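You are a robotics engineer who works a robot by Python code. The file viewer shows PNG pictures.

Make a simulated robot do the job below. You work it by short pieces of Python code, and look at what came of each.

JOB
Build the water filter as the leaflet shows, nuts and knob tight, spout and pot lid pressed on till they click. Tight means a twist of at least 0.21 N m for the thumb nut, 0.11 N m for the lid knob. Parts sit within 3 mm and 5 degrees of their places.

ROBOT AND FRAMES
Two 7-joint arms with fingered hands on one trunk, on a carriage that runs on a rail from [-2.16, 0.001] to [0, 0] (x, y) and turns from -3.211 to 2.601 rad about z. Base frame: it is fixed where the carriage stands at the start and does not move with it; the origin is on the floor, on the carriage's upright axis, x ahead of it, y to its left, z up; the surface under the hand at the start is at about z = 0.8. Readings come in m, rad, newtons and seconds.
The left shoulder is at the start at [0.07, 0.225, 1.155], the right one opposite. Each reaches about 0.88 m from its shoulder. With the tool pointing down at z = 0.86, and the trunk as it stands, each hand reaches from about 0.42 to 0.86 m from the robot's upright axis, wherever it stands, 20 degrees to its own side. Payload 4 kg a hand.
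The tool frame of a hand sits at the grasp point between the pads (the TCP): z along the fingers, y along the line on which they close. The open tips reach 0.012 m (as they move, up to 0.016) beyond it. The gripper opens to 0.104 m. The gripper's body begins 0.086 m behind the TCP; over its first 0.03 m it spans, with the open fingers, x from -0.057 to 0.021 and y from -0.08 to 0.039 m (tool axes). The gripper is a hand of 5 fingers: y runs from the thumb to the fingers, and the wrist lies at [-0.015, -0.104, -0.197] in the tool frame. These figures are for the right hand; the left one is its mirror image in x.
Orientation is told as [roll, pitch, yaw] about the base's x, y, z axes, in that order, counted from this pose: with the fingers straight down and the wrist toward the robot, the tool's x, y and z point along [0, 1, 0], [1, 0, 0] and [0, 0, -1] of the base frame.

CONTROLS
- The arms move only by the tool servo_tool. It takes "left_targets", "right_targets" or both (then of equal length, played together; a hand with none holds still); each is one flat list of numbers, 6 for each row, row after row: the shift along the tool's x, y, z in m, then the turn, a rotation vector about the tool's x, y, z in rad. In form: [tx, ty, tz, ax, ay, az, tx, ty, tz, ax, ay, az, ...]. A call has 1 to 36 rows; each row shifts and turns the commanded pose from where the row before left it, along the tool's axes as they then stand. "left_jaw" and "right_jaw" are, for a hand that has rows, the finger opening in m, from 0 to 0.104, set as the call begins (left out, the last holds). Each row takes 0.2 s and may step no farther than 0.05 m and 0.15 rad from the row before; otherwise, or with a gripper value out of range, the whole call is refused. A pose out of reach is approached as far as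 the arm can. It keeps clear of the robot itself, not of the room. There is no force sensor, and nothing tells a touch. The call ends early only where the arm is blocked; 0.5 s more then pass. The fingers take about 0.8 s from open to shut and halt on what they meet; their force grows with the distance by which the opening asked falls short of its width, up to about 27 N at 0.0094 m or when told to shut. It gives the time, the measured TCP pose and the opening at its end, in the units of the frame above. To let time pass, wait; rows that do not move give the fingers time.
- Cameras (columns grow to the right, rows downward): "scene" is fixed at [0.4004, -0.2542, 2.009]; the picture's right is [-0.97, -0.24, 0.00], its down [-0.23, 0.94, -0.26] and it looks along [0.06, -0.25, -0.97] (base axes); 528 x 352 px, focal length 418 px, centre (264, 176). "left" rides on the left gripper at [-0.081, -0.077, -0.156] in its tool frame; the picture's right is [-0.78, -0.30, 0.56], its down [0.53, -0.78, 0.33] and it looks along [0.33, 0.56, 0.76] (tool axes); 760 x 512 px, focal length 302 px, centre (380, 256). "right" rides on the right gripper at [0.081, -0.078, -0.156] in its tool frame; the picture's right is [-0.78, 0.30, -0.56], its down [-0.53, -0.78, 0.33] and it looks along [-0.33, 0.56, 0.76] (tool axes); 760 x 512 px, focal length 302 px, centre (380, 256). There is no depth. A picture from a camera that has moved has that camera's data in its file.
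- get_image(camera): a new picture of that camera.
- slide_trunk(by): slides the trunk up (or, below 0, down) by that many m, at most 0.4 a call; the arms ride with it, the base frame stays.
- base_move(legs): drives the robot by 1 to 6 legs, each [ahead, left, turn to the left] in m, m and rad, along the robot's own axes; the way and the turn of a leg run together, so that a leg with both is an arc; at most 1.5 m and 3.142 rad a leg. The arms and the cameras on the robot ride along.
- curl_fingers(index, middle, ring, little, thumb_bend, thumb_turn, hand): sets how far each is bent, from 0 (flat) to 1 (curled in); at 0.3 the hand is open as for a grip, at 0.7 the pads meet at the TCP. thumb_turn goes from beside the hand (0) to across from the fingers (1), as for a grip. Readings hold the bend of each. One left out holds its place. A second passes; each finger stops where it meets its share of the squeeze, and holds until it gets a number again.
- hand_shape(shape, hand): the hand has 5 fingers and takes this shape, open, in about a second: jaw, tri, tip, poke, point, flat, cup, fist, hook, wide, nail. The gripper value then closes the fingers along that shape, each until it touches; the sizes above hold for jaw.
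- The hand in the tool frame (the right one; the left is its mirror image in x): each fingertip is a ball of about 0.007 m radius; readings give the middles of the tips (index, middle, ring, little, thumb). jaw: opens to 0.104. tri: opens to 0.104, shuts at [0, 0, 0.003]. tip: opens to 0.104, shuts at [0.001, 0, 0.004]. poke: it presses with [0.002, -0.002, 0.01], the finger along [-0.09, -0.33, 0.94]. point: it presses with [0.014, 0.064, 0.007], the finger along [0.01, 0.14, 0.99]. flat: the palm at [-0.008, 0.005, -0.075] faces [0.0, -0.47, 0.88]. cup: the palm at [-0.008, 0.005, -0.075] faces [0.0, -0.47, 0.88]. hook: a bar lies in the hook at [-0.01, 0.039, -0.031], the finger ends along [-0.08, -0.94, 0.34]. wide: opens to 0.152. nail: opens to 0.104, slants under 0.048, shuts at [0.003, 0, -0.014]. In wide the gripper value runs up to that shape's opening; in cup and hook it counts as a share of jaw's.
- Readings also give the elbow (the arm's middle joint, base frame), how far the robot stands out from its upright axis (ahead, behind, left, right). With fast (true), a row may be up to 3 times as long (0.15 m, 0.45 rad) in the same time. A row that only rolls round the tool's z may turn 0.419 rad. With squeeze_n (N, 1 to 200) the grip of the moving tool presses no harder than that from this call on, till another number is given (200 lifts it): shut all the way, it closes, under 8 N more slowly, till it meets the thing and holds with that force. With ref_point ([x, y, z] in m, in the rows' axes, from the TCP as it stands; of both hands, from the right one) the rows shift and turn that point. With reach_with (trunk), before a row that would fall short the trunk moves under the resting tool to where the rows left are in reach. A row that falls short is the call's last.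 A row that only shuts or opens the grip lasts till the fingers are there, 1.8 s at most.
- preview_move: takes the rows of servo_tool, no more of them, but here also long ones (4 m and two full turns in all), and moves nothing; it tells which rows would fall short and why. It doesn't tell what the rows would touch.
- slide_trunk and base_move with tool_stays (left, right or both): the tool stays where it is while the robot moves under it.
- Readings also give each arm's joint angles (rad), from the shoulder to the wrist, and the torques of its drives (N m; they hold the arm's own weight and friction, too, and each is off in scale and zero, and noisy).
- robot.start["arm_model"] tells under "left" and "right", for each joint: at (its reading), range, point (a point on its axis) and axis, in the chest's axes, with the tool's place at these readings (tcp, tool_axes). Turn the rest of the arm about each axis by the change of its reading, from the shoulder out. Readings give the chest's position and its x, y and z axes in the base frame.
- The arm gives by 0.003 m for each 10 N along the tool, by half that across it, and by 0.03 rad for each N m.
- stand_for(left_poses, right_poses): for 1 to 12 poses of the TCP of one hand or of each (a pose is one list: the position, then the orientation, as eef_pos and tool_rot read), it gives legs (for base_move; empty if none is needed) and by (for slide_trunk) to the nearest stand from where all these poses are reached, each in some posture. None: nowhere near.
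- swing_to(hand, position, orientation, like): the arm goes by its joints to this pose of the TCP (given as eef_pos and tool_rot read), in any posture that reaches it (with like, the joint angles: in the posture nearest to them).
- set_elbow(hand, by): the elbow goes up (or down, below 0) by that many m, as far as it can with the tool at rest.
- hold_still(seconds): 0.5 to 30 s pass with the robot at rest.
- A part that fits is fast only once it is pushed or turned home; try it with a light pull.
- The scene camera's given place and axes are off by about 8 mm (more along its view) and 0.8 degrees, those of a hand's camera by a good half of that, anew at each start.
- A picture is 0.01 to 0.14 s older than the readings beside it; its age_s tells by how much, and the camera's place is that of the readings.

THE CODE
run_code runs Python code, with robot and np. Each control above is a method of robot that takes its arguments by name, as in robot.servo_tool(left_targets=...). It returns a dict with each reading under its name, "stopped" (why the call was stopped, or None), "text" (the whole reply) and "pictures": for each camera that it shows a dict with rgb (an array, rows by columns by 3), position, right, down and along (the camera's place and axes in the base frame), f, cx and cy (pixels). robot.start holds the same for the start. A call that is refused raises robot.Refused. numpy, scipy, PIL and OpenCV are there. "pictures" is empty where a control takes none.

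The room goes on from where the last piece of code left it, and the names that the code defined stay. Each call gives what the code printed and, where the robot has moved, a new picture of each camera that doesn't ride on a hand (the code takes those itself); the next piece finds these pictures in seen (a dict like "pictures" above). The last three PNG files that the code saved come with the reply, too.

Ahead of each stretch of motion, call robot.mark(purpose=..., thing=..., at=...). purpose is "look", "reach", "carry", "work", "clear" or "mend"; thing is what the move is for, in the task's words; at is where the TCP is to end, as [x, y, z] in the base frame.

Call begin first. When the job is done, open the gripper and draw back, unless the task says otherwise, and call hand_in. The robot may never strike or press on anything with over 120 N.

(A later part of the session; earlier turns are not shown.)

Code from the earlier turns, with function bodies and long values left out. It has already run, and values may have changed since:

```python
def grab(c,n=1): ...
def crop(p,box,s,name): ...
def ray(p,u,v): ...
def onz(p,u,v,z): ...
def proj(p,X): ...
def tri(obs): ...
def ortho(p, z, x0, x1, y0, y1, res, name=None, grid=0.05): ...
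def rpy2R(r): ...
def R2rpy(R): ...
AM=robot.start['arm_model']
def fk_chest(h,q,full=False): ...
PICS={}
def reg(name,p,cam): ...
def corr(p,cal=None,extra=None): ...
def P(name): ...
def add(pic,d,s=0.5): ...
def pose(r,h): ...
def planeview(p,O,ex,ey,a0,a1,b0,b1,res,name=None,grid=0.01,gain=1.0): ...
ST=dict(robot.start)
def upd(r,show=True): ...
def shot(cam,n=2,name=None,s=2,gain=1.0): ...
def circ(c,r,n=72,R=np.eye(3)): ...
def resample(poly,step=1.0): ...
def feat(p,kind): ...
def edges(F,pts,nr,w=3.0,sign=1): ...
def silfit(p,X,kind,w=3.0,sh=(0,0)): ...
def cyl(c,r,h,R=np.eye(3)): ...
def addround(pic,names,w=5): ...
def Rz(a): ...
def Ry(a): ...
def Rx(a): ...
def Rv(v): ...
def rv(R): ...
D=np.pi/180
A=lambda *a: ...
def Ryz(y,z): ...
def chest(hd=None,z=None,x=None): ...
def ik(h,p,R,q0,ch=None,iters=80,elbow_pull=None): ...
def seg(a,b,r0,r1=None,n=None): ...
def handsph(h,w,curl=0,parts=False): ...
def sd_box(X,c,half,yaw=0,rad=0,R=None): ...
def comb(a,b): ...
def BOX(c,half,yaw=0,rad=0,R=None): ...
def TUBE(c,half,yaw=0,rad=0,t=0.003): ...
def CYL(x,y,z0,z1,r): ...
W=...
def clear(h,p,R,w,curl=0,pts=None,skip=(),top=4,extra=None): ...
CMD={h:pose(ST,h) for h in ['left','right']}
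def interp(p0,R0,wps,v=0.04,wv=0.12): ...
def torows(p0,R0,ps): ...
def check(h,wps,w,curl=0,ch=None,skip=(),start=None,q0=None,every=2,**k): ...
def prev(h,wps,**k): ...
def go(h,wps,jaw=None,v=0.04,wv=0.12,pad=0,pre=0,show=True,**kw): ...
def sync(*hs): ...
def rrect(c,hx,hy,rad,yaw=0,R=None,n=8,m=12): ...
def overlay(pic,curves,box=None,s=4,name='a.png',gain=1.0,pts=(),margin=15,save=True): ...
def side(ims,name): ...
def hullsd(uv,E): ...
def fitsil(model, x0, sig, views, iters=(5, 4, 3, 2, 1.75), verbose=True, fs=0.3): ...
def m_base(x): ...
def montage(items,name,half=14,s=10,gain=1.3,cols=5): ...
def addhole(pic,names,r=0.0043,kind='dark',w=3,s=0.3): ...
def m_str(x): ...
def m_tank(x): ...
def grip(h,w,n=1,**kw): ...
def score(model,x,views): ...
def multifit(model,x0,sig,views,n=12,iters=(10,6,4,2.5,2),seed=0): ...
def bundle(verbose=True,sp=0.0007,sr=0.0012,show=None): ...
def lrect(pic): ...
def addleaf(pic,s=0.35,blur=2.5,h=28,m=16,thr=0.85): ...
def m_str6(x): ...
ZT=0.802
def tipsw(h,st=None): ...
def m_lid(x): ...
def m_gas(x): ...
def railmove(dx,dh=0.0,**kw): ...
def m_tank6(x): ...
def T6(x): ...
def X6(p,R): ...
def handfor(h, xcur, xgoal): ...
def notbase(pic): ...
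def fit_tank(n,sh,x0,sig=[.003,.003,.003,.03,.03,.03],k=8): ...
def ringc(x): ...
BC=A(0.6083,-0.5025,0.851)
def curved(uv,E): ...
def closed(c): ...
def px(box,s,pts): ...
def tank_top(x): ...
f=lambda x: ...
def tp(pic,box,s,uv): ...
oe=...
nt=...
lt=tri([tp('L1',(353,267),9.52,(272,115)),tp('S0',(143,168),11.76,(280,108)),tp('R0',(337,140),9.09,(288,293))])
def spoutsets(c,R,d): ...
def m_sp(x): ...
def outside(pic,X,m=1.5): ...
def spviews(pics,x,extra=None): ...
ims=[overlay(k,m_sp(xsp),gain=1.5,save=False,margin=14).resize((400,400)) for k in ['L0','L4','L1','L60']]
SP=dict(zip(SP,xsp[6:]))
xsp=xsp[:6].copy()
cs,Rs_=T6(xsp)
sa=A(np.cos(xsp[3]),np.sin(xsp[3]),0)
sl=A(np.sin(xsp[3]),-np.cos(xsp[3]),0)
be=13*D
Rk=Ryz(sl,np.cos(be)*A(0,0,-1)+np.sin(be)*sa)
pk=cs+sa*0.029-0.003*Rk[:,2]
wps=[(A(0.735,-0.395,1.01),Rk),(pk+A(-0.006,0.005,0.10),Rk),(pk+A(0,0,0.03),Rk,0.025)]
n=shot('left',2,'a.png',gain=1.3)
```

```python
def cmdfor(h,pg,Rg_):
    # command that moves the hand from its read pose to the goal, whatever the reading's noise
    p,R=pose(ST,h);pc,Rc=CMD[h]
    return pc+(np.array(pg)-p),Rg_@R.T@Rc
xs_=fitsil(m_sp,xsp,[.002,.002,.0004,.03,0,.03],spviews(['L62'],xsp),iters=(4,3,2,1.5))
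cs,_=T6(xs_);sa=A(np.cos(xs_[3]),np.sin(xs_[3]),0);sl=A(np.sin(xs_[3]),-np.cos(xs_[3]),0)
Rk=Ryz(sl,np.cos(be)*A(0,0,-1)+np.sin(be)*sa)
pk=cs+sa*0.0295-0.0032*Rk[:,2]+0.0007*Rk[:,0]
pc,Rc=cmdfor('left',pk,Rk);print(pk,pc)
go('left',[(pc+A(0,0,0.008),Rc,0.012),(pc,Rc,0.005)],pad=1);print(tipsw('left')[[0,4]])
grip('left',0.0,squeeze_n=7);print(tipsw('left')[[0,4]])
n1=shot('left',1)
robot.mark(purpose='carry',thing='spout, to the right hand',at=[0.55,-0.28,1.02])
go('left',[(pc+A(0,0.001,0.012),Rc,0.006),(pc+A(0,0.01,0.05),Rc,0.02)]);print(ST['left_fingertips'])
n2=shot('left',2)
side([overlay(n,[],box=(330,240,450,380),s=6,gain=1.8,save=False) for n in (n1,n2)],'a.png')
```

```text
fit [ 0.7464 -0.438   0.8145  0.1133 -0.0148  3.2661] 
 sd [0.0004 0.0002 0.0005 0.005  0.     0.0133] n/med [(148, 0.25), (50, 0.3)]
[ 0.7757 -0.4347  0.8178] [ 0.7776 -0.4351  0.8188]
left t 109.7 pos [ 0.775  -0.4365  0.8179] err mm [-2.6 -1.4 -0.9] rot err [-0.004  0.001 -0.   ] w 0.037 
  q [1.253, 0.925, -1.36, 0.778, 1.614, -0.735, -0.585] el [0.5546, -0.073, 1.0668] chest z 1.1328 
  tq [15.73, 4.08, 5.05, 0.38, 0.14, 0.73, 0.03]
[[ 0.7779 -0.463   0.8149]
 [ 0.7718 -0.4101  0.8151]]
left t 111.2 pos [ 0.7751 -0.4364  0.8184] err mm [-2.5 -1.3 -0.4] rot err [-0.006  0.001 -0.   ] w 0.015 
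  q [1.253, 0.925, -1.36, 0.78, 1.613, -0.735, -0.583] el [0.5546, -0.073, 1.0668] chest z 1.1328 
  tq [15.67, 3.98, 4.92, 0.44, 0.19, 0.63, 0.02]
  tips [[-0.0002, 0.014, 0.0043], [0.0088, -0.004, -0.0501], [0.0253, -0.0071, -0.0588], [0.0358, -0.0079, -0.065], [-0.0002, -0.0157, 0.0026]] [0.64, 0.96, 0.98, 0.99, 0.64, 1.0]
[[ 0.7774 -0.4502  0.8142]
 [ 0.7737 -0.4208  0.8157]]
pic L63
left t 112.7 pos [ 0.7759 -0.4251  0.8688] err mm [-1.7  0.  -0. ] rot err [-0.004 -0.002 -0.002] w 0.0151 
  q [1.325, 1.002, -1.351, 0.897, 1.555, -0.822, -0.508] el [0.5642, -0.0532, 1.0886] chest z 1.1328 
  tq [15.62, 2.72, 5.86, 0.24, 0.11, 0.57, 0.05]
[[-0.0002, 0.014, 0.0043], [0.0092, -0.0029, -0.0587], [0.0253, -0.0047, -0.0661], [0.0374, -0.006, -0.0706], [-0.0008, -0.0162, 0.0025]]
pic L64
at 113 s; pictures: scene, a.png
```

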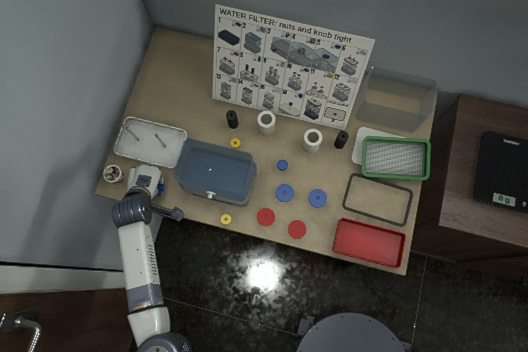

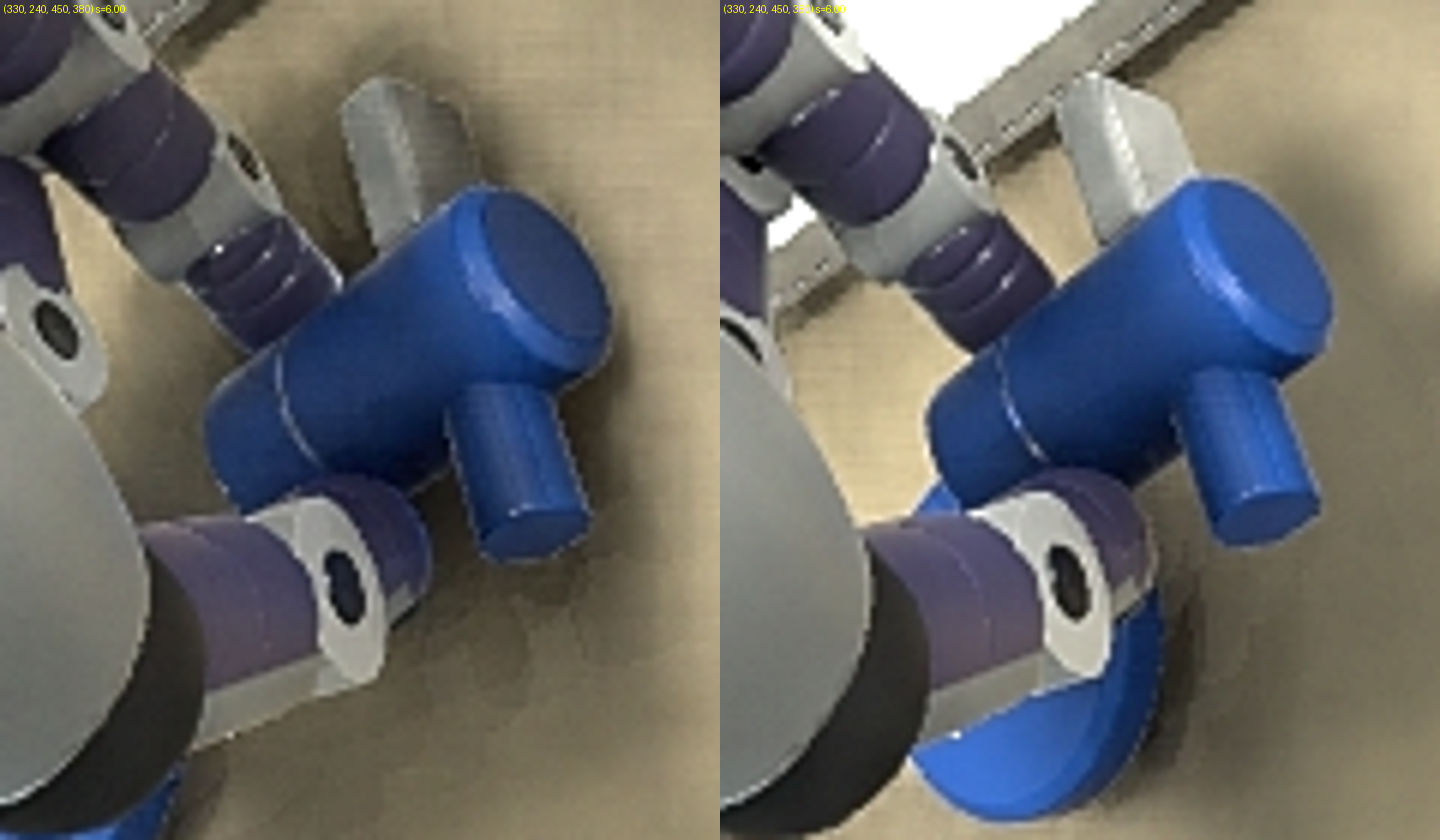

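```python
def thumbout(pic,h='left',r=0.011):
    st=PICS[pic]['st'];t=tipsw(h,st)[4];p,R=pose(st,h)
    X=np.vstack([circ(t,r*0.8,R=np.stack([P(pic)['right'],P(pic)['down'],P(pic)['along']],1)),circ(t-0.03*R[:,2]-0.012*R[:,1],r,R=np.stack([P(pic)['right'],P(pic)['down'],P(pic)['along']],1))])
    return outside(pic,X,1.0)
x=xs_+np.r_[0,0.01,0.05,0,0,0]
xh=fitsil(m_sp,x,[.002,.002,.002,.04,.04,.05],spviews(['L64'],x,thumbout),iters=(4,3,2,1.5))
overlay('L64',m_sp(xh),gain=1.8,name='a.png',margin=20)
p,R=pose(PICS['L64']['st'],'left');c,Rs_=T6(xh);INL=(R.T@(c-p),R.T@Rs_);print(INL)
# right hand relative to the spout frame (x=a,y=l,z=n)
RR=np.stack([A(0,-1,0),A(0,0,-1),A(1,0,0)],1);print(np.linalg.det(RR));PR=A(0.009-0.003,0,0)
def spout_from(h,pR,IN):return pR[0]+pR[1]@IN[0],pR[1]@IN[1]
def hand_from(sp,IN):R=sp[1]@IN[1].T;return sp[0]-R@IN[0],R
def margin(h,q):
    rg=np.array(AM[h]['range']);return np.minimum(q-rg[:,0],rg[:,1]-q).min().round(2)
def hh(pl,pr,wl,cl,wr,cr):
    out=[]
    for k,v in handsph('left',wl,cl).items():
        for k2,v2 in handsph('right',wr,cr).items():
            a=v[:,:3]@pl[1].T+pl[0];b=v2[:,:3]@pr[1].T+pr[0]
            out.append((round(1000*float((np.linalg.norm(a[:,None]-b[None],axis=-1)-v[:,3][:,None]-v2[:,3][None]).min())),k,k2))
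    return sorted(out)[:4]
for pos,psi,pit in [((0.50,-0.39,1.04),-0.3,0.3),((0.50,-0.39,1.04),-0.6,0.3),((0.48,-0.39,1.04),-0.7,0.5),((0.46,-0.39,1.04),-0.9,0.3)]:
    sp=(A(*pos),Rz(psi)@Ry(pit)@Rx(np.pi));pl=hand_from(sp,INL);pr=(sp[0]+sp[1]@PR,sp[1]@RR)
    q1,e1,_,pt1=ik('left',*pl,ST['left_joint angles']);q2,e2,_,pt2=ik('left',*pl,q1,chest(-0.55))
    q3,e3,_,pt3=ik('right',*pr,A(0.6,0.6,0.6,1.8,0.3,-0.3,0.3),chest(-0.55))
    print(pos,psi,pit,'\n L',q1.round(2),round(e1,4),q2.round(2),round(e2,4),'\n R',q3.round(2),round(e3,4),pt3[3],pt3[5],clear('right',*pr,0.04,2,pt3,top=2),clear('left',*pl,0.015,3,pt2,top=1),hh(pl,pr,0.015,3,0.04,2))
```

```text
fit [ 0.7432 -0.4267  0.865   0.115   0.0099  3.2223] 
 sd [0.0003 0.0002 0.0004 0.0067 0.0096 0.0156] n/med [(124, 0.17), (58, 0.12)]
(array([-0.0327, -0.002 , -0.0035]), array([[ 0.9728, -0.0152, -0.2313],
       [-0.0043,  0.9965, -0.0835],
       [ 0.2318,  0.0822,  0.9693]]))
1.0
(0.5, -0.39, 1.04) -0.3 0.3 
 L [ 1.51  1.22 -1.23  1.63  1.81 -1.17 -0.26] 0.0 [ 1.59  0.12 -1.27  0.86  1.84 -1.24 -0.58] 0.0002 
 R [ 0.26 -0.04 -0.25  2.   -0.02 -0.34  0.04] 0.0 [ 0.0416 -0.2683  0.8096] [ 0.2915 -0.3412  0.9967] [(41, 'upper', 'table'), (43, 'fore', 'table')] [(72, 'index', 'tank')] [(3, 'index', 'middle'), (9, 'thumb', 'index'), (12, 'middle', 'middle'), (15, 'middle', 'index')]
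(0.5, -0.39, 1.04) -0.6 0.3 
 L [ 1.5   1.12 -1.2   1.45  1.98 -1.31 -0.62] 0.0 [ 1.65 -0.1  -1.25  0.38  1.99 -1.48 -1.07] 0.0001 
 R [ 0.18 -0.38 -0.21  1.96 -0.73 -0.28  0.28] 0.0001 [ 0.0735 -0.1572  0.8269] [ 0.3151 -0.2819  0.9967] [(73, 'thumb', 'tank'), (104, 'middle', 'tank')] [(71, 'index', 'tank')] [(3, 'index', 'middle'), (9, 'thumb', 'index'), (12, 'middle', 'middle'), (15, 'middle', 'index')]
(0.48, -0.39, 1.04) -0.7 0.5 
 L [ 1.48  1.02 -1.19  1.3   2.11 -1.47 -0.66] 0.0 [ 1.64 -0.16 -1.3   0.3   2.11 -1.63 -1.06] 0.0234 
 R [ 0.21 -0.38 -0.3   2.06 -0.8  -0.66  0.29] 0.0002 [ 0.0827 -0.1613  0.83  ] [ 0.3035 -0.2611  1.04  ] [(85, 'thumb', 'tank'), (103, 'middle', 'tank')] [(73, 'index', 'tank')] [(3, 'index', 'middle'), (9, 'thumb', 'index'), (12, 'middle', 'middle'), (15, 'middle', 'index')]
(0.46, -0.39, 1.04) -0.9 0.3 
 L [ 1.5   1.02 -1.19  1.41  2.07 -1.44 -0.81] 0.0 [ 1.69 -0.24 -1.34  0.22  2.13 -1.64 -1.33] 0.0048 
 R [ 0.02 -0.38 -0.04  2.02 -0.56  0.02 -0.42] 0.0779 [ 0.0316 -0.1341  0.8181] [ 0.2652 -0.3162  0.9407] [(91, 'thumb', 'tank'), (92, 'fore', 'tray')] [(80, 'thumb', 'tank')] [(3, 'index', 'middle'), (9, 'thumb', 'index'), (12, 'middle', 'middle'), (15, 'middle', 'index')]
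at 113 s; pictures: a.png
```

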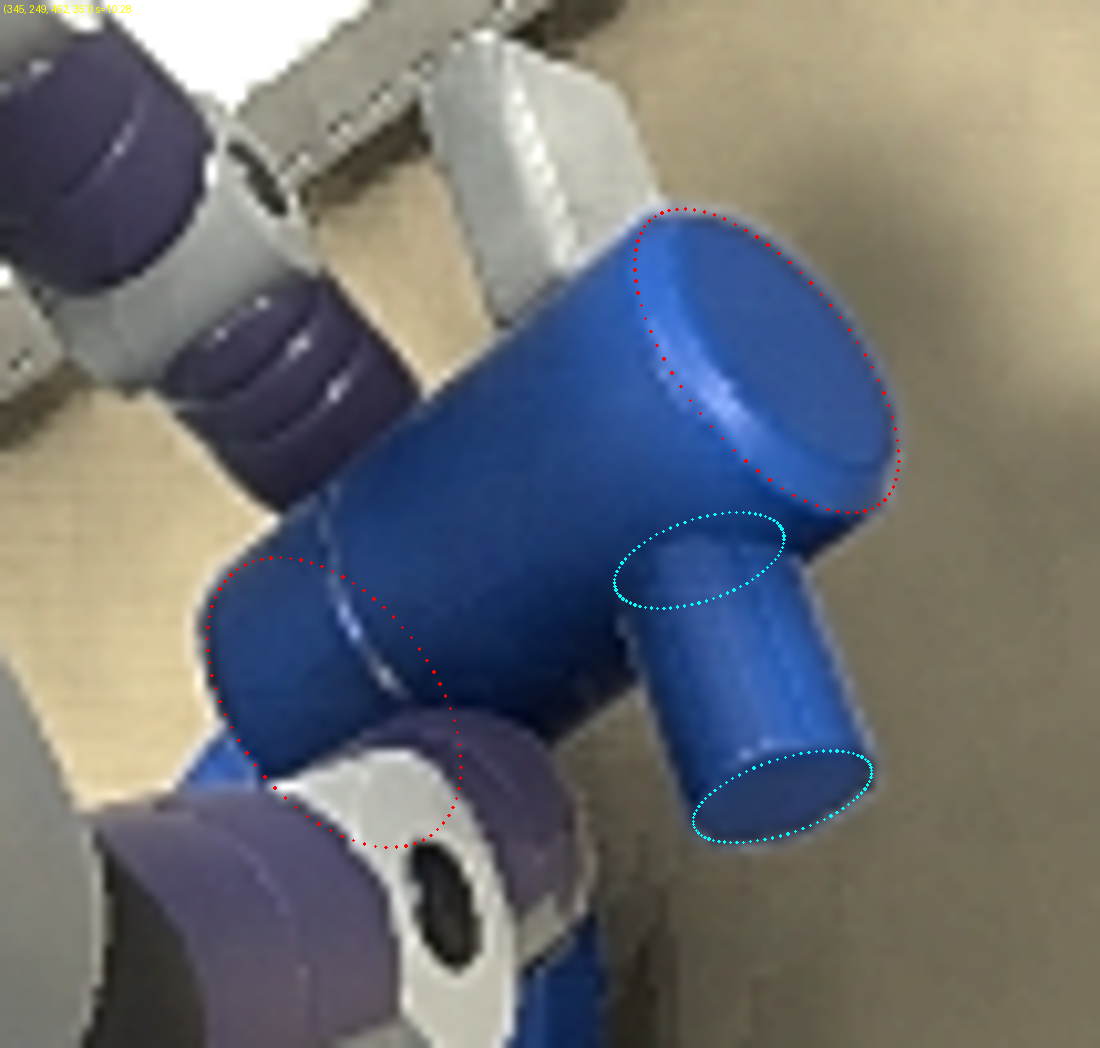

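```python
spH=(A(0.49,-0.395,1.04),Rz(-0.15)@Ry(0.3)@Rx(np.pi));pl=hand_from(spH,INL)
wps=[(A(0.765,-0.40,0.96),CMD['left'][1]),(A(0.70,-0.39,1.025),CMD['left'][1]@Rv(0.3*rv(CMD['left'][1].T@pl[1]))),pl]
check('left',wps,0.015,3,every=3)
go('left',wps,v=0.035)
r=upd(robot.base_move(legs=[[0,0,0.63]],tool_stays='left'));sync()
upd(robot.hand_shape(shape='tri',hand='right'),False);print(ST['right_fingertips'])
sp=spout_from('left',pose(ST,'left'),INL);print(sp[0])
pr=(sp[0]+sp[1]@(PR-A(0.05,0,0)),sp[1]@RR)
wps=[(A(0.30,-0.45,1.10),CMD['right'][1]@Rv(0.75*rv(CMD['right'][1].T@pr[1]))),pr]
check('right',wps,0.04,2,every=2);prev('right',wps)
```

```text
0 [ 0.773 -0.417  0.899] err 0.0 0.0 q [ 1.38  1.06 -1.35  0.97  1.53 -0.88 -0.46] el [ 0.57 -0.04  1.1 ] [(39, 'palm', 'tank'), (44, 'index', 'tank'), (61, 'middle', 'tank')]
3 [ 0.743 -0.397  0.982] err 0.0 0.0 q [ 1.51  1.16 -1.33  1.17  1.51 -1.06 -0.37] el [ 0.57 -0.01  1.13] [(51, 'index', 'tank'), (74, 'middle', 'tank'), (76, 'thumb', 'tank')]
6 [ 0.664 -0.392  1.027] err 0.0 0.0 q [ 1.57  1.23 -1.29  1.4   1.59 -1.17 -0.25] el [0.58 0.01 1.14] [(67, 'index', 'tank'), (86, 'thumb', 'tank'), (95, 'middle', 'tank')]
9 [ 0.557 -0.399  1.033] err 0.0 0.0 q [ 1.55  1.25 -1.28  1.66  1.67 -1.14 -0.08] el [0.58 0.02 1.14] [(70, 'index', 'tank'), (84, 'thumb', 'tank'), (96, 'ring', 'tank')]
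10 [ 0.522 -0.402  1.034] err 0.0 0.0 q [ 1.54  1.25 -1.27  1.73  1.69 -1.12 -0.02] el [0.58 0.02 1.14] [(72, 'index', 'tank'), (84, 'thumb', 'tank'), (96, 'ring', 'tank')]
left t 115.5 pos [ 0.5198 -0.4013  1.0325] err mm [-2.   0.4 -2. ] rot err [ 0.004 -0.002 -0.001] w 0.0151 
  q [1.595, 1.244, -1.339, 1.73, 1.7, -1.098, -0.019] el [0.5758, 0.0205, 1.1405] chest z 1.1315 
  tq [11.9, -0.77, 7.77, -0.53, 0.17, 0.79, -0.03]
t 121.3 stopped None base [0.0001, -0.0007, -0.547] chest z 1.1253
  left [0.5203, -0.4018, 1.0328] [-0.067, -0.078, -1.701] w 0.0142 q [1.621, 0.187, -1.344, 1.026, 1.775, -1.126, -0.325] el [0.4892, 0.0147, 1.1454]
  right [0.0697, -0.5714, 1.0789] [-0.001, 0.0, -0.551] w 0.1038 q [0.003, 1.204, 0.876, 2.189, 1.442, -1.899, 0.342] el [-0.2157, -0.5102, 1.0192]
[[0.009, 0.0573, 0.0029], [-0.0095, 0.0587, 0.0047], [-0.0249, -0.0068, -0.0525], [-0.0357, -0.0097, -0.055], [0.0001, -0.059, 0.0023]]
[ 0.4892 -0.3953  1.0389]
0 [ 0.095 -0.558  1.081] err 0.0 0.0 q [-0.04  1.19  0.91  2.26  1.44 -1.79  0.38] el [-0.22 -0.51  1.01] [(134, 'upper', 'scale'), (136, 'upper', 'cab'), (139, 'fore', 'scale')]
2 [ 0.146 -0.531  1.086] err 0.0 0.0 q [-0.04  1.14  0.85  2.39  1.36 -1.56  0.45] el [-0.21 -0.5   1.  ] [(120, 'upper', 'cab'), (124, 'upper', 'scale'), (125, 'fore', 'cab')]
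4 [ 0.198 -0.504  1.091] err 0.0001 0.0 q [-0.03  1.09  0.7   2.49  1.19 -1.32  0.53] el [-0.21 -0.5   0.98] [(103, 'upper', 'cab'), (108, 'fore', 'cab'), (113, 'upper', 'scale')]
6 [ 0.249 -0.477  1.095] err 0.0273 0.064 q [ 0.02  1.04  0.46  2.49  0.9  -1.07  0.62] el [-0.19 -0.49  0.96] [(86, 'upper', 'cab'), (91, 'fore', 'cab'), (102, 'upper', 'scale')]
8 [ 0.3  -0.45  1.1 ] err 0.0299 0.063 q [ 0.14  0.91  0.14  2.49  0.54 -0.88  0.67] el [-0.16 -0.48  0.92] [(52, 'upper', 'cab'), (57, 'fore', 'cab'), (86, 'upper', 'scale')]
10 [ 0.359 -0.426  1.081] err 0.0001 0.0 q [ 0.23  0.68 -0.14  2.46  0.24 -0.74  0.61] el [-0.1  -0.45  0.87] [(29, 'upper', 'cab'), (34, 'fore', 'cab'), (86, 'fore', 'table')]
12 [ 0.418 -0.401  1.062] err 0.0 0.0 q [ 0.26  0.47 -0.29  2.29  0.03 -0.52  0.54] el [-0.05 -0.41  0.83] [(26, 'fore', 'table'), (27, 'fore', 'tray'), (31, 'upper', 'table')]
13 [ 0.448 -0.389  1.052] err 0.0 0.0 q [ 0.27  0.37 -0.34  2.19 -0.05 -0.39  0.51] el [-0.03 -0.38  0.82] [(1, 'fore', 'table'), (1, 'fore', 'tray'), (6, 'upper', 'table')]
right hand would fall short: row 6, 7, 8, 9 (row 6: joint 4 at its end (1 is at the shoulder); short by 0.009 m and 0.035 rad; another posture of the arm reaches the last pose; with reach_with the robot looks for a place from which the rows are in reach)
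right fingertips at the last pose, as now bent (base frame): [[0.47, -0.384, 1.107], [0.469, -0.402, 1.107], [0.393, -0.407, 1.061], [0.389, -0.417, 1.059], [0.434, -0.388, 0.995]]
at 122 s; pictures: scene
```

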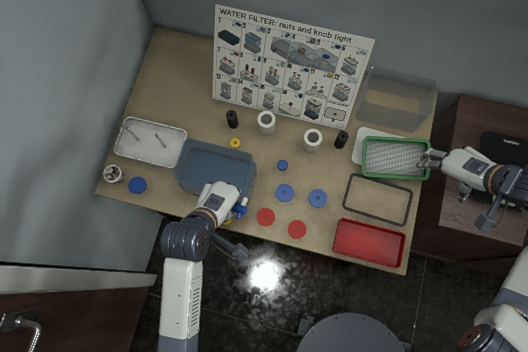

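```python
import inspect
a=shot('scene',2,'s.png',2);b=shot('left',2,'l.png',1.5);c=shot('right',2,'r.png',1.5)
for k,v in ST.items():print(k,v)
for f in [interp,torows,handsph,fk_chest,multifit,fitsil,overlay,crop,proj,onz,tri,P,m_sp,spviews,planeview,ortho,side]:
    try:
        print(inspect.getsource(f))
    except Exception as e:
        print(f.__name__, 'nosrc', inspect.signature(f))
print(AM['right'])
```

```text
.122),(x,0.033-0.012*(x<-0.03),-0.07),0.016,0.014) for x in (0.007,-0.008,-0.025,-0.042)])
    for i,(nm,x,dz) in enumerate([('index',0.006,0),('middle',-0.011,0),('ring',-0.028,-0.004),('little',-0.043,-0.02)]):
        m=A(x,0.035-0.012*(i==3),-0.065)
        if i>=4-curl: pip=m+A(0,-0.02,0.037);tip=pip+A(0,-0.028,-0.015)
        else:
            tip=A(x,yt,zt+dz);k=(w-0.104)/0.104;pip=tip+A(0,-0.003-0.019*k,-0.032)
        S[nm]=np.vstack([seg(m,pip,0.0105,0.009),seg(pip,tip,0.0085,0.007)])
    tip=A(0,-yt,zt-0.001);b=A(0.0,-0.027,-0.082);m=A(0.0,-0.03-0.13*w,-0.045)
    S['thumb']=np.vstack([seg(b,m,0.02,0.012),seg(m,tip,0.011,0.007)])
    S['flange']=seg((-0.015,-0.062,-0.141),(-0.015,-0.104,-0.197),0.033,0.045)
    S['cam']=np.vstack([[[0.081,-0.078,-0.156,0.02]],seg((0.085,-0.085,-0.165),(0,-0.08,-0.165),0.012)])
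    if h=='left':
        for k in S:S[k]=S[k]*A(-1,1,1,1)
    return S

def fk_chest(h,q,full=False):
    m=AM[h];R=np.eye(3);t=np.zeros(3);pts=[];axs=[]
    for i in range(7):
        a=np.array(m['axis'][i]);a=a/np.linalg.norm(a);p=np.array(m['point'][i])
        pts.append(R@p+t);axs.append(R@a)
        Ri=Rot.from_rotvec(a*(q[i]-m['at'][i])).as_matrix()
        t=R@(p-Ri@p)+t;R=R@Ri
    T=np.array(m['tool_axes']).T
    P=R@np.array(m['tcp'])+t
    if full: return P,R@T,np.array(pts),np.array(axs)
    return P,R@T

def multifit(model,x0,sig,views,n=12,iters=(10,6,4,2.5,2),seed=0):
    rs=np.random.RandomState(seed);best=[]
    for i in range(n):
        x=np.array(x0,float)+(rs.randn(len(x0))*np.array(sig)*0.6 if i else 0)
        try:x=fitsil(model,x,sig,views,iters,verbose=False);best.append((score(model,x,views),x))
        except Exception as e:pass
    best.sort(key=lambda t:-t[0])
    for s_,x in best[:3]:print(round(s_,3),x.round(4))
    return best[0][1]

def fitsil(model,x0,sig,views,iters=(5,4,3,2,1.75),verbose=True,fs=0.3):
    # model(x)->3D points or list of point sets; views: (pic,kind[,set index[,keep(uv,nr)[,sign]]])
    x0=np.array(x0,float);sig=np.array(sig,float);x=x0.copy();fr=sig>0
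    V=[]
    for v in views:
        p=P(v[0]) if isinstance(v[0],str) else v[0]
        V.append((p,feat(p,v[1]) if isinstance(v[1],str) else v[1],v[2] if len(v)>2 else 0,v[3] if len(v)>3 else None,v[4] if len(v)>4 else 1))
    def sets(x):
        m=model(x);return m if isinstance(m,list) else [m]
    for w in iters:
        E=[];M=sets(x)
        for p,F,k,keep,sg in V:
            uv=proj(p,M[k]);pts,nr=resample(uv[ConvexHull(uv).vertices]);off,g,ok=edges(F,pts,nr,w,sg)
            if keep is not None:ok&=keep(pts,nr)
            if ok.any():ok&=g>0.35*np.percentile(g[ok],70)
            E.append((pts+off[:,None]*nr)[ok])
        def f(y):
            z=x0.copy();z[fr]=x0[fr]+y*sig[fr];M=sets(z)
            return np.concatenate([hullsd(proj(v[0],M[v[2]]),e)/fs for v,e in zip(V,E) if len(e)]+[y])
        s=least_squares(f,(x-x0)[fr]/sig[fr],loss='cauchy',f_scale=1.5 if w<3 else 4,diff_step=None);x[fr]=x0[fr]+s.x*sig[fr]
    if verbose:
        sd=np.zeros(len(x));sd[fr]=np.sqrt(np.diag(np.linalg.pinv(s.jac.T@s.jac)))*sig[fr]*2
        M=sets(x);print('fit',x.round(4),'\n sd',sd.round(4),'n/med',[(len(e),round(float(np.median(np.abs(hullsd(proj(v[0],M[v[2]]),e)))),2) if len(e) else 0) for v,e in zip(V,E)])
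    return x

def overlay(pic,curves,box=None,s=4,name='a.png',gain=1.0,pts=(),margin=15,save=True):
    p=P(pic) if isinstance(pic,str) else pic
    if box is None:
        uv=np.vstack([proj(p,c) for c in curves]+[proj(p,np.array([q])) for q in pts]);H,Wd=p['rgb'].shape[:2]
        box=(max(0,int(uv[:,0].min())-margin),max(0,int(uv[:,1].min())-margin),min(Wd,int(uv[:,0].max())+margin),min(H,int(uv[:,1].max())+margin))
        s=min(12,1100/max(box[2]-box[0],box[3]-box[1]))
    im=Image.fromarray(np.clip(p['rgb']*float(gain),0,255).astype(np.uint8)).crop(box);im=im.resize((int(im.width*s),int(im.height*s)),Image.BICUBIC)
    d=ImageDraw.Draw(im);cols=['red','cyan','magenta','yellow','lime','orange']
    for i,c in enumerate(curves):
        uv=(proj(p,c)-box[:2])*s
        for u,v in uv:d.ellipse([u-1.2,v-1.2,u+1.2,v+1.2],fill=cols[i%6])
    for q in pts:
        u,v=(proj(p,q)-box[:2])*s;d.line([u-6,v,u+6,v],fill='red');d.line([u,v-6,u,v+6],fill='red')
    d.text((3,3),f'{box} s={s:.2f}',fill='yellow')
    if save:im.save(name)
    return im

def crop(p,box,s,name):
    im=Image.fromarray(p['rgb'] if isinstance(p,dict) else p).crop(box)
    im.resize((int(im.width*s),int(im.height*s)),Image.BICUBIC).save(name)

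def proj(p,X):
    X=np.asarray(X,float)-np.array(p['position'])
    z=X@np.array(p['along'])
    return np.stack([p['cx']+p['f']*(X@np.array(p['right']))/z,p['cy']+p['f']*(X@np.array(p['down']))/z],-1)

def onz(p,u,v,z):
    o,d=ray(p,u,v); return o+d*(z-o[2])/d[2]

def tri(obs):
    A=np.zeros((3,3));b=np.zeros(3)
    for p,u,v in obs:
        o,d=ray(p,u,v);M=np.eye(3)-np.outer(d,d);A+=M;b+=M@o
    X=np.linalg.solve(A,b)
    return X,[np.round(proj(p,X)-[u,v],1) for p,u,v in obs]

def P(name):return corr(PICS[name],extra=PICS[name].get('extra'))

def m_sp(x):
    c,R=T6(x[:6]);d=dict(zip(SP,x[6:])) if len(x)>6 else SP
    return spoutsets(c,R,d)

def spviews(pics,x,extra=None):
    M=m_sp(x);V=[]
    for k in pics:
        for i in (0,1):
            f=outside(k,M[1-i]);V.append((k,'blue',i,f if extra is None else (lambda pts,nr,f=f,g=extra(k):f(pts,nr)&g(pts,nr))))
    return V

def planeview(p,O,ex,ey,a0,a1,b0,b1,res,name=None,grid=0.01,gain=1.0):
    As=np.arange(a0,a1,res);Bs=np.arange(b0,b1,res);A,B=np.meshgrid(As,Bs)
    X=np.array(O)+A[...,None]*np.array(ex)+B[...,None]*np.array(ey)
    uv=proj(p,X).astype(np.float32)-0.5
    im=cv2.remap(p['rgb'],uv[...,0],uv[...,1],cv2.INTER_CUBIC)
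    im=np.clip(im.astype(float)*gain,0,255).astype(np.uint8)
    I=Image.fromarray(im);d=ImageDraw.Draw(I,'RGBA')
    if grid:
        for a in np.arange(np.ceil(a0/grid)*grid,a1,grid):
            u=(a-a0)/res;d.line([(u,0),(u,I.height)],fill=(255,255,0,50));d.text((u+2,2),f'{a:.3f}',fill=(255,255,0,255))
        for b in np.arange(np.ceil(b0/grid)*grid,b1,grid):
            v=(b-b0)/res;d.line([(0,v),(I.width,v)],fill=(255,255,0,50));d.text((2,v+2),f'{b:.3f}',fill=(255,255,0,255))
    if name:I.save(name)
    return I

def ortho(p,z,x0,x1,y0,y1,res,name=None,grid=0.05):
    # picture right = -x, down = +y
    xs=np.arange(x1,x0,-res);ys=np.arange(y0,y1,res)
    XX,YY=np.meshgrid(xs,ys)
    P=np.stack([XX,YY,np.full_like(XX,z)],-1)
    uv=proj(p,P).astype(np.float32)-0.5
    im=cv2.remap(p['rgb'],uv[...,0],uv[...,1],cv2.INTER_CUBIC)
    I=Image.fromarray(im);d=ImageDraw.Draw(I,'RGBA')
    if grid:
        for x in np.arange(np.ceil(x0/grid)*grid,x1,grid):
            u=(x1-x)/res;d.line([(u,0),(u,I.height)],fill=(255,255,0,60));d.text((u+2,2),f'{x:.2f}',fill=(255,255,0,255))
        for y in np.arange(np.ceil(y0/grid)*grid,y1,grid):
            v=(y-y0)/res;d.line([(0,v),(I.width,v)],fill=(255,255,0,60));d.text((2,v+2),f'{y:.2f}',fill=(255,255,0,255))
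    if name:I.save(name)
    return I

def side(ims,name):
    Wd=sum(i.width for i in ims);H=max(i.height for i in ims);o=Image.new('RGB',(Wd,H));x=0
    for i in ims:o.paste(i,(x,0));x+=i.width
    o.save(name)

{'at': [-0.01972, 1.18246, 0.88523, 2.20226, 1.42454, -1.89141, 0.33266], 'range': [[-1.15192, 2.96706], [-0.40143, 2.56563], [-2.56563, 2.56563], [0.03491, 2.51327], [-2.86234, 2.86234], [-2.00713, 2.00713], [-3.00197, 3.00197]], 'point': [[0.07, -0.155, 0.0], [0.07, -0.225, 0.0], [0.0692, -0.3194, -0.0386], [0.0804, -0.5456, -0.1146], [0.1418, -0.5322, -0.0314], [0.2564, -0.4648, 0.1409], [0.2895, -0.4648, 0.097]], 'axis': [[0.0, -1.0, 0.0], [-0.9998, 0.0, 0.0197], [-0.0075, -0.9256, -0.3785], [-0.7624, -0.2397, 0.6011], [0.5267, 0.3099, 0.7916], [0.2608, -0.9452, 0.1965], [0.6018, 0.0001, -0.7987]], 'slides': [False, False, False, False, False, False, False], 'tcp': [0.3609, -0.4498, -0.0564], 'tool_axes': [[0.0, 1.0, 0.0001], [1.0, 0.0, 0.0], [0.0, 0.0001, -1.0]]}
at 122 s; pictures: s.png, l.png, r.png
```

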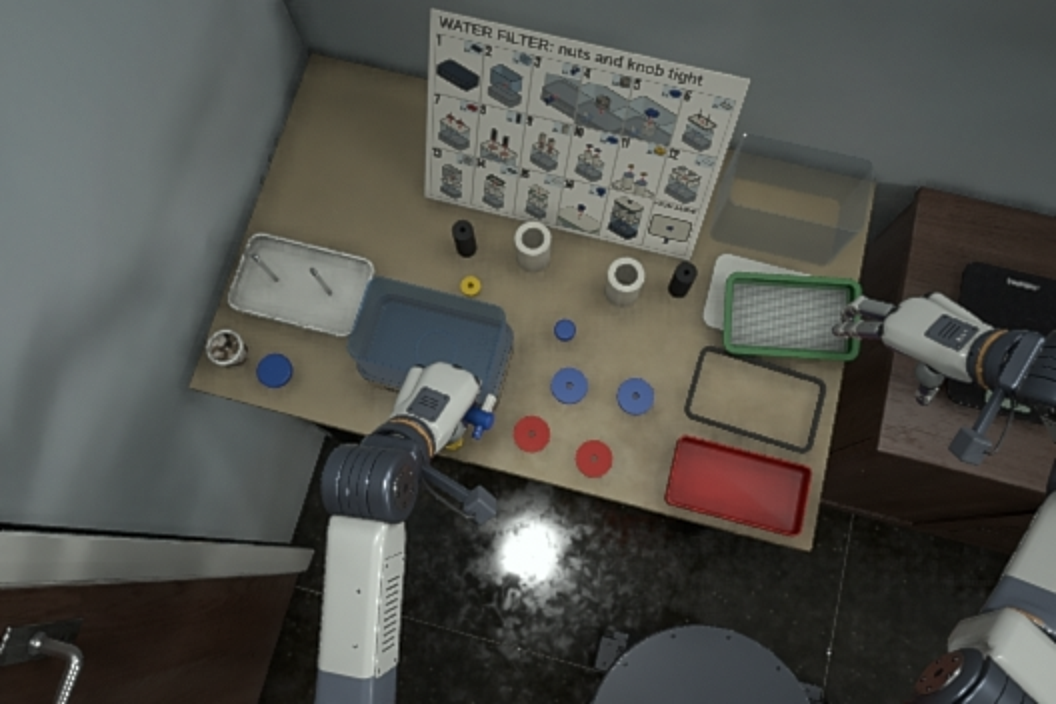

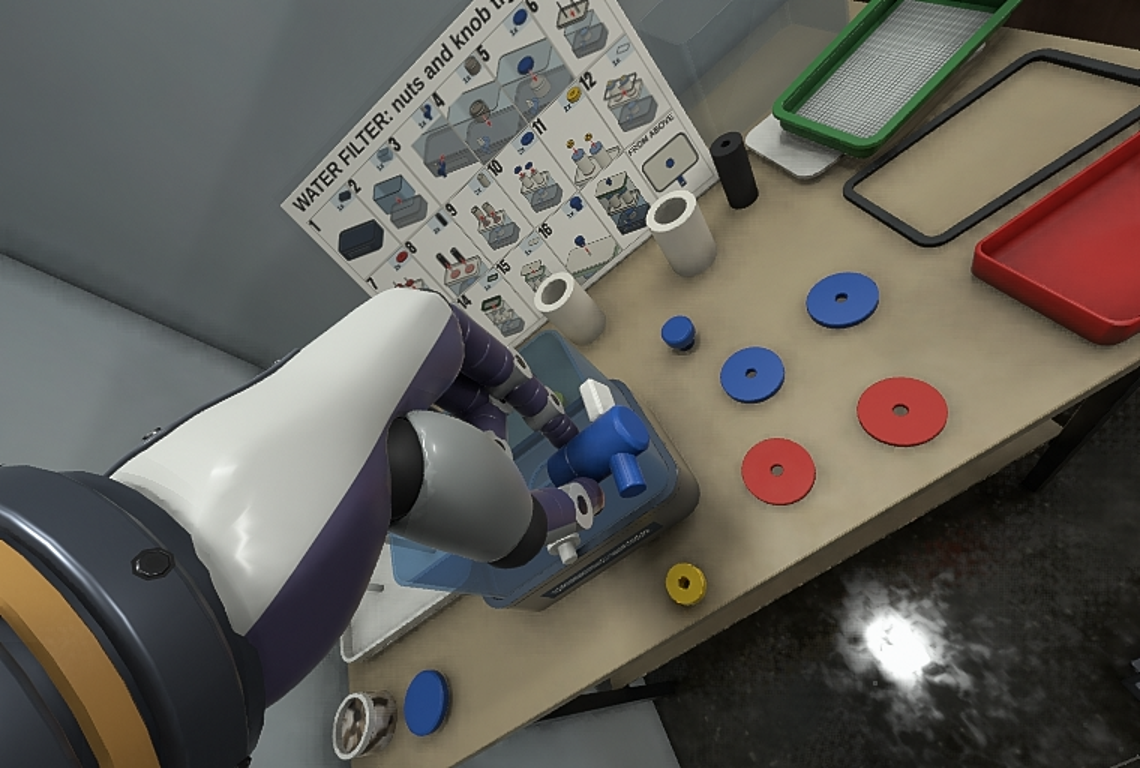

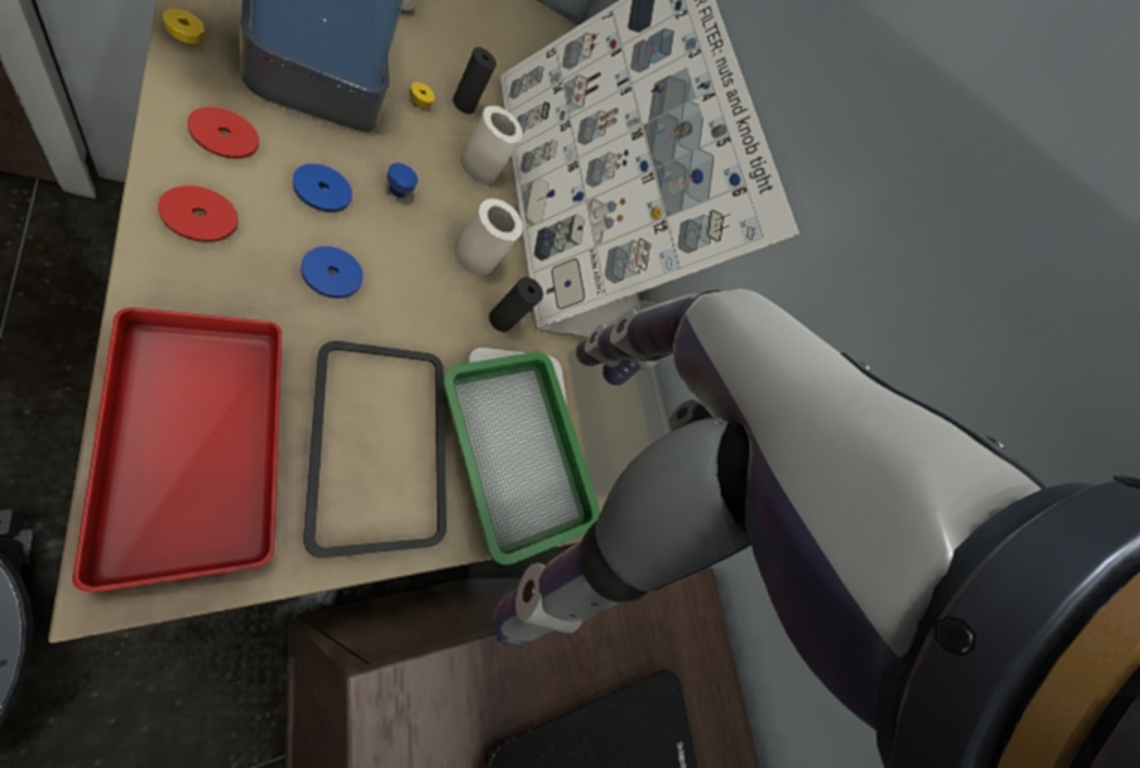

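```python
sp=spout_from('left',pose(ST,'left'),INL);print(sp)
def rgoal(sp,back=0):
    R=sp[1]@RR;p=sp[0]+sp[1]@PR-back*R[:,2];return p,R
for pos,yaw in [(A(0.489,-0.395,1.039),-0.15),(A(0.50,-0.42,1.07),0.1),(A(0.52,-0.41,1.07),0.0),(A(0.50,-0.43,1.07),0.2)]:
    s2=(pos,Rz(yaw)@Ry(0.3)@Rx(np.pi))
    pl=hand_from(s2,INL)
    q,ep,er,pts=ik('left',*pl,ST['left_joint angles']);print('\n==',pos,yaw,'left',q.round(2),round(ep,4))
    pre=rgoal(s2,0.05);g=rgoal(s2)
    mid=(A(0.33,-0.53,1.10),Rv(0.6*rv(pre[1]@CMD['right'][1].T))@CMD['right'][1])
    check('right',[mid,pre,g],0.034,2,every=5)
    prev('right',[mid,pre,g])
```

```text
(array([ 0.4892, -0.3953,  1.0389]), array([[ 0.9445, -0.1503, -0.292 ],
       [-0.1427, -0.9886,  0.0474],
       [-0.2958, -0.0031, -0.9552]]))

== [ 0.489 -0.395  1.039] -0.15 left [ 1.62  0.18 -1.34  1.02  1.78 -1.13 -0.33] 0.0
0 [ 0.107 -0.565  1.082] err 0.0 0.0 q [-0.03  1.22  0.85  2.23  1.43 -1.74  0.38] el [-0.22 -0.51  1.02] [(140, 'upper', 'scale'), (144, 'upper', 'cab'), (145, 'fore', 'scale')]
5 [ 0.293 -0.536  1.097] err 0.0001 0.0 q [ 0.25  1.47  0.04  2.3   0.9  -0.76  0.86] el [-0.21 -0.53  1.1 ] [(204, 'upper', 'scale'), (209, 'fore', 'scale'), (222, 'upper', 'cab')]
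10 [ 0.424 -0.417  1.062] err 0.0 0.0 q [ 0.37  0.65 -0.41  2.26 -0.12 -0.56  0.85] el [-0.06 -0.46  0.88] [(25, 'upper', 'cab'), (30, 'fore', 'cab'), (59, 'fore', 'tray')]
13 [ 0.495 -0.396  1.037] err 0.0 0.0 q [ 0.39  0.4  -0.46  2.01 -0.33 -0.34  0.82] el [-0.   -0.41  0.84] [(-8, 'upper', 'table'), (-6, 'fore', 'tray'), (-3, 'fore', 'table')]
every row is in reach
right fingertips at the last pose, as now bent (base frame): [[0.517, -0.391, 1.092], [0.516, -0.409, 1.092], [0.44, -0.414, 1.046], [0.436, -0.424, 1.044], [0.481, -0.395, 0.98]]

== [ 0.5  -0.42  1.07] 0.1 left [ 1.71  0.15 -1.41  1.01  1.68 -1.08 -0.02] 0.0
0 [ 0.102 -0.566  1.082] err 0.0 0.0 q [-0.03  1.21  0.87  2.21  1.45 -1.76  0.36] el [-0.22 -0.51  1.02] [(139, 'upper', 'scale'), (143, 'upper', 'cab'), (144, 'fore', 'scale')]
5 [ 0.265 -0.54   1.095] err 0.0 0.0 q [ 0.1   1.28  0.36  2.24  1.25 -0.95  0.45] el [-0.2  -0.52  1.04] [(148, 'upper', 'scale'), (153, 'fore', 'scale'), (159, 'upper', 'cab')]
10 [ 0.407 -0.467  1.09 ] err 0.0 0.0 q [ 0.46  0.89 -0.28  2.14  0.73 -0.41  0.43] el [-0.1  -0.51  0.94] [(62, 'upper', 'cab'), (67, 'fore', 'cab'), (76, 'upper', 'scale')]
14 [ 0.506 -0.419  1.068] err 0.0 0.0 q [ 0.6   0.61 -0.53  1.86  0.6  -0.1   0.27] el [-0.   -0.48  0.9 ] [(37, 'upper', 'cab'), (42, 'upper', 'tray'), (42, 'fore', 'cab')]
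every row is in reach
right fingertips at the last pose, as now bent (base frame): [[0.526, -0.41, 1.123], [0.529, -0.428, 1.124], [0.457, -0.451, 1.077], [0.456, -0.462, 1.075], [0.492, -0.422, 1.012]]

== [ 0.52 -0.41  1.07] 0.0 left [ 1.69  0.13 -1.35  0.88  1.75 -1.14 -0.25] 0.0
0 [ 0.107 -0.565  1.082] err 0.0 0.0 q [-0.02  1.21  0.85  2.22  1.44 -1.74  0.37] el [-0.22 -0.51  1.02] [(139, 'upper', 'scale'), (143, 'upper', 'cab'), (144, 'fore', 'scale')]
5 [ 0.293 -0.536  1.097] err 0.0 0.0 q [ 0.2   1.35  0.15  2.25  1.07 -0.79  0.62] el [-0.2  -0.53  1.06] [(166, 'upper', 'scale'), (171, 'fore', 'scale'), (181, 'upper', 'cab')]
10 [ 0.448 -0.434  1.086] err 0.0 0.0 q [ 0.49  0.68 -0.37  2.12  0.33 -0.42  0.56] el [-0.04 -0.48  0.9 ] [(29, 'upper', 'cab'), (34, 'fore', 'cab'), (61, 'upper', 'table')]
13 [ 0.526 -0.41   1.068] err 0.0 0.0 q [ 0.57  0.46 -0.49  1.87  0.21 -0.22  0.48] el [ 0.02 -0.44  0.88] [(5, 'upper', 'tray'), (10, 'fore', 'tray'), (17, 'upper', 'table')]
every row is in reach
right fingertips at the last pose, as now bent (base frame): [[0.547, -0.402, 1.122], [0.548, -0.42, 1.123], [0.474, -0.436, 1.077], [0.472, -0.447, 1.075], [0.511, -0.411, 1.011]]

== [ 0.5  -0.43  1.07] 0.2 left [ 1.73  0.14 -1.45  1.03  1.62 -1.05  0.13] 0.0
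0 [ 0.102 -0.566  1.082] err 0.0 0.0 q [-0.03  1.21  0.87  2.21  1.45 -1.76  0.36] el [-0.22 -0.51  1.02] [(139, 'upper', 'scale'), (143, 'upper', 'cab'), (144, 'fore', 'scale')]
5 [ 0.265 -0.54   1.095] err 0.0 0.0 q [ 0.11  1.25  0.36  2.21  1.33 -0.95  0.37] el [-0.2  -0.52  1.03] [(142, 'upper', 'scale'), (147, 'fore', 'scale'), (152, 'upper', 'cab')]
10 [ 0.407 -0.475  1.09 ] err 0.0 0.0 q [ 0.48  0.95 -0.3   2.06  1.12 -0.32  0.11] el [-0.1  -0.52  0.95] [(77, 'upper', 'cab'), (80, 'upper', 'scale'), (82, 'fore', 'cab')]
14 [ 0.506 -0.429  1.068] err 0.0 0.0 q [ 0.88  0.84 -0.94  1.78  1.21  0.18 -0.06] el [-0.02 -0.54  0.98] [(82, 'thumb', 'tank'), (101, 'little', 'tank'), (106, 'upper', 'cab')]
every row is in reach
right fingertips at the last pose, as now bent (base frame): [[0.525, -0.417, 1.123], [0.53, -0.435, 1.124], [0.46, -0.465, 1.077], [0.46, -0.476, 1.075], [0.492, -0.433, 1.011]]
at 122 s; pictures: scene
```

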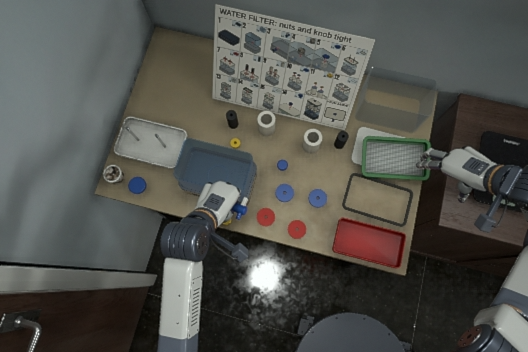

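```python
def resamp(p0,R0,ps,n):
    # stretch a list of poses to n rows
    L=[(p0,R0)]+list(ps);out=[]
    for i in range(1,n+1):
        t=i*(len(L)-1)/n;k=min(int(t),len(L)-2);f=t-k
        out.append((L[k][0]+(L[k+1][0]-L[k][0])*f,L[k][1]@Rv(f*rv(L[k][1].T@L[k+1][1]))))
    return out
def go2(wl,wr,jl=None,jr=None,v=0.04,wv=0.12,pad=0,stretch=True,lagl=0,lagr=0,**kw):
    pl=[CMD['left']]*lagl+interp(*CMD['left'],wl,v,wv);pr=[CMD['right']]*lagr+interp(*CMD['right'],wr,v,wv);n=max(len(pl),len(pr))
    if stretch:pl=resamp(*CMD['left'],pl,n) if len(pl)<n else pl;pr=resamp(*CMD['right'],pr,n) if len(pr)<n else pr
    pl+=[pl[-1]]*(n+pad-len(pl));pr+=[pr[-1]]*(n+pad-len(pr))
    while pl:
        a=dict(left_targets=torows(*CMD['left'],pl[:36]),right_targets=torows(*CMD['right'],pr[:36]))
        if jl is not None:a['left_jaw']=float(jl)
        if jr is not None:a['right_jaw']=float(jr)
        r=upd(robot.servo_tool(**a,**kw),False);CMD['left']=pl[:36][-1];CMD['right']=pr[:36][-1];pl=pl[36:];pr=pr[36:]
        if r['stopped']:print('STOPPED',r['stopped'],r['text'][:300]);break
    for h in ['left','right']:
        p,R=pose(ST,h);print(h,'t',ST['time_s'],'pos',p,'err mm',((p-CMD[h][0])*1000).round(1),'rot err',rv(R@CMD[h][1].T).round(3),'w',ST[h+'_gripper_width'],'\n  q',ST[h+'_joint angles'],'el',ST[h+'_elbow'])
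    return r
s2=(A(0.50,-0.42,1.11),Rz(0.08)@Ry(0.3)@Rx(np.pi))
plH=hand_from(s2,INL);pre=rgoal(s2,0.05);g=rgoal(s2)
mid=(A(0.31,-0.52,1.125),Rv(0.6*rv(pre[1]@CMD['right'][1].T))@CMD['right'][1])
check('left',[plH],0.014,3,every=5)
check('right',[mid,pre,g],0.034,2,every=3)
prev('right',[mid,pre,g]);prev('left',[plH])
print(hh(plH,pre,0.014,3,0.034,2),hh(plH,g,0.014,3,0.034,2),hh(plH,g,0.014,3,0.016,2),hh(plH,g,0.04,3,0.016,2))
print(ST['left_fingertips'],ST['right_fingertips'])
```

```text
0 [ 0.526 -0.411  1.069] err 0.0 0.0 q [ 1.7   0.15 -1.36  0.98  1.75 -1.13 -0.2 ] el [0.48 0.01 1.17] [(101, 'index', 'tank'), (108, 'thumb', 'tank'), (129, 'ring', 'tank')]
1 [ 0.532 -0.419  1.104] err 0.0 0.0 q [ 1.77  0.11 -1.37  0.92  1.72 -1.15 -0.08] el [ 0.47 -0.    1.2 ] [(136, 'index', 'tank'), (139, 'thumb', 'tank'), (163, 'little', 'tank')]
0 [ 0.104 -0.564  1.085] err 0.0 0.0 q [-0.02  1.21  0.87  2.22  1.45 -1.75  0.37] el [-0.22 -0.51  1.02] [(140, 'upper', 'scale'), (144, 'upper', 'cab'), (145, 'fore', 'scale')]
3 [ 0.207 -0.542  1.105] err 0.0 0.0 q [ 0.04  1.24  0.62  2.27  1.37 -1.27  0.42] el [-0.21 -0.52  1.03] [(142, 'upper', 'scale'), (147, 'fore', 'scale'), (149, 'upper', 'cab')]
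6 [ 0.31  -0.52   1.125] err 0.0 0.0 q [ 0.32  1.35  0.04  2.24  1.1  -0.65  0.59] el [-0.19 -0.53  1.06] [(169, 'upper', 'scale'), (174, 'fore', 'scale'), (186, 'upper', 'cab')]
9 [ 0.399 -0.462  1.124] err 0.0 0.0 q [ 0.54  0.94 -0.29  2.19  0.68 -0.49  0.56] el [-0.09 -0.52  0.96] [(82, 'upper', 'cab'), (83, 'upper', 'scale'), (87, 'fore', 'cab')]
12 [ 0.482 -0.421  1.116] err 0.0 0.0 q [ 0.63  0.65 -0.47  1.98  0.52 -0.24  0.41] el [-0.01 -0.49  0.91] [(42, 'upper', 'cab'), (47, 'fore', 'cab'), (56, 'upper', 'tray')]
13 [ 0.506 -0.42   1.108] err 0.0 0.0 q [ 0.67  0.6  -0.51  1.9   0.5  -0.22  0.39] el [ 0.01 -0.49  0.91] [(45, 'upper', 'tray'), (49, 'upper', 'cab'), (50, 'fore', 'tray')]
every row is in reach
right fingertips at the last pose, as now bent (base frame): [[0.527, -0.41, 1.163], [0.529, -0.428, 1.163], [0.457, -0.45, 1.117], [0.455, -0.461, 1.115], [0.492, -0.422, 1.051]]
every row is in reach
left fingertips at the last pose, as now bent (base frame): [[0.533, -0.434, 1.101], [0.545, -0.411, 1.162], [0.561, -0.408, 1.168], [0.573, -0.404, 1.171], [0.53, -0.404, 1.1]]
[(46, 'index', 'middle'), (51, 'palm', 'middle'), (52, 'thumb', 'index'), (53, 'index', 'index')] [(3, 'index', 'middle'), (8, 'thumb', 'index'), (13, 'middle', 'middle'), (16, 'middle', 'index')] [(3, 'index', 'middle'), (8, 'thumb', 'index'), (15, 'index', 'thumb'), (16, 'index', 'index')] [(11, 'index', 'middle'), (15, 'thumb', 'index'), (18, 'middle', 'middle'), (22, 'middle', 'index')]
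[[-0.0002, 0.014, 0.0043], [0.0092, -0.0029, -0.0587], [0.0253, -0.0047, -0.0661], [0.0374, -0.006, -0.0706], [-0.0008, -0.0162, 0.0025]] [[0.009, 0.0573, 0.0029], [-0.0095, 0.0587, 0.0047], [-0.0249, -0.0068, -0.0525], [-0.0357, -0.0097, -0.055], [0.0001, -0.059, 0.0023]]
at 122 s; pictures: scene
```

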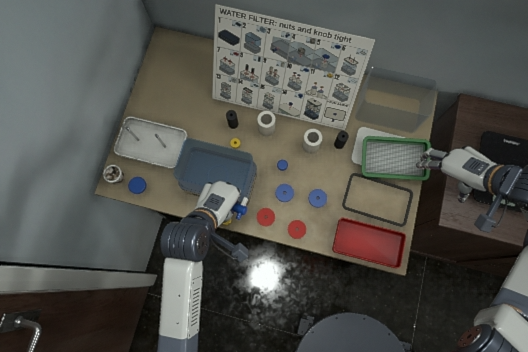

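```python
robot.mark(purpose='reach',thing='spout',at=[float(x) for x in g[0]])
go2([plH],[mid,pre],jr=0.036)
a=shot('left',2,'l.png',1.5);b=shot('right',2,'r.png',1.5)
print(ST['right_fingertips'])
```

```text
left t 125.2 pos [ 0.5345 -0.4192  1.1035] err mm [ 2.  0. -1.] rot err [-0.001  0.001  0.001] w 0.0142 
  q [1.745, 0.126, -1.353, 0.942, 1.691, -1.147, -0.07] el [0.4735, 0.0014, 1.1978]
right t 125.2 pos [ 0.4609 -0.4253  1.1232] err mm [ 2.8 -1.9  0.2] rot err [-0.001 -0.001 -0.002] w 0.0354 
  q [0.553, 0.653, -0.38, 2.032, 0.684, -0.264, 0.239] el [-0.0266, -0.4827, 0.9111]
pic L68
pic R69
[[0.0084, 0.0253, 0.0043], [-0.0093, 0.0245, 0.0032], [-0.0253, -0.0066, -0.0553], [-0.0376, -0.0078, -0.0617], [-0.0001, -0.0263, 0.0029]]
at 125 s; pictures: scene, l.png, r.png
```

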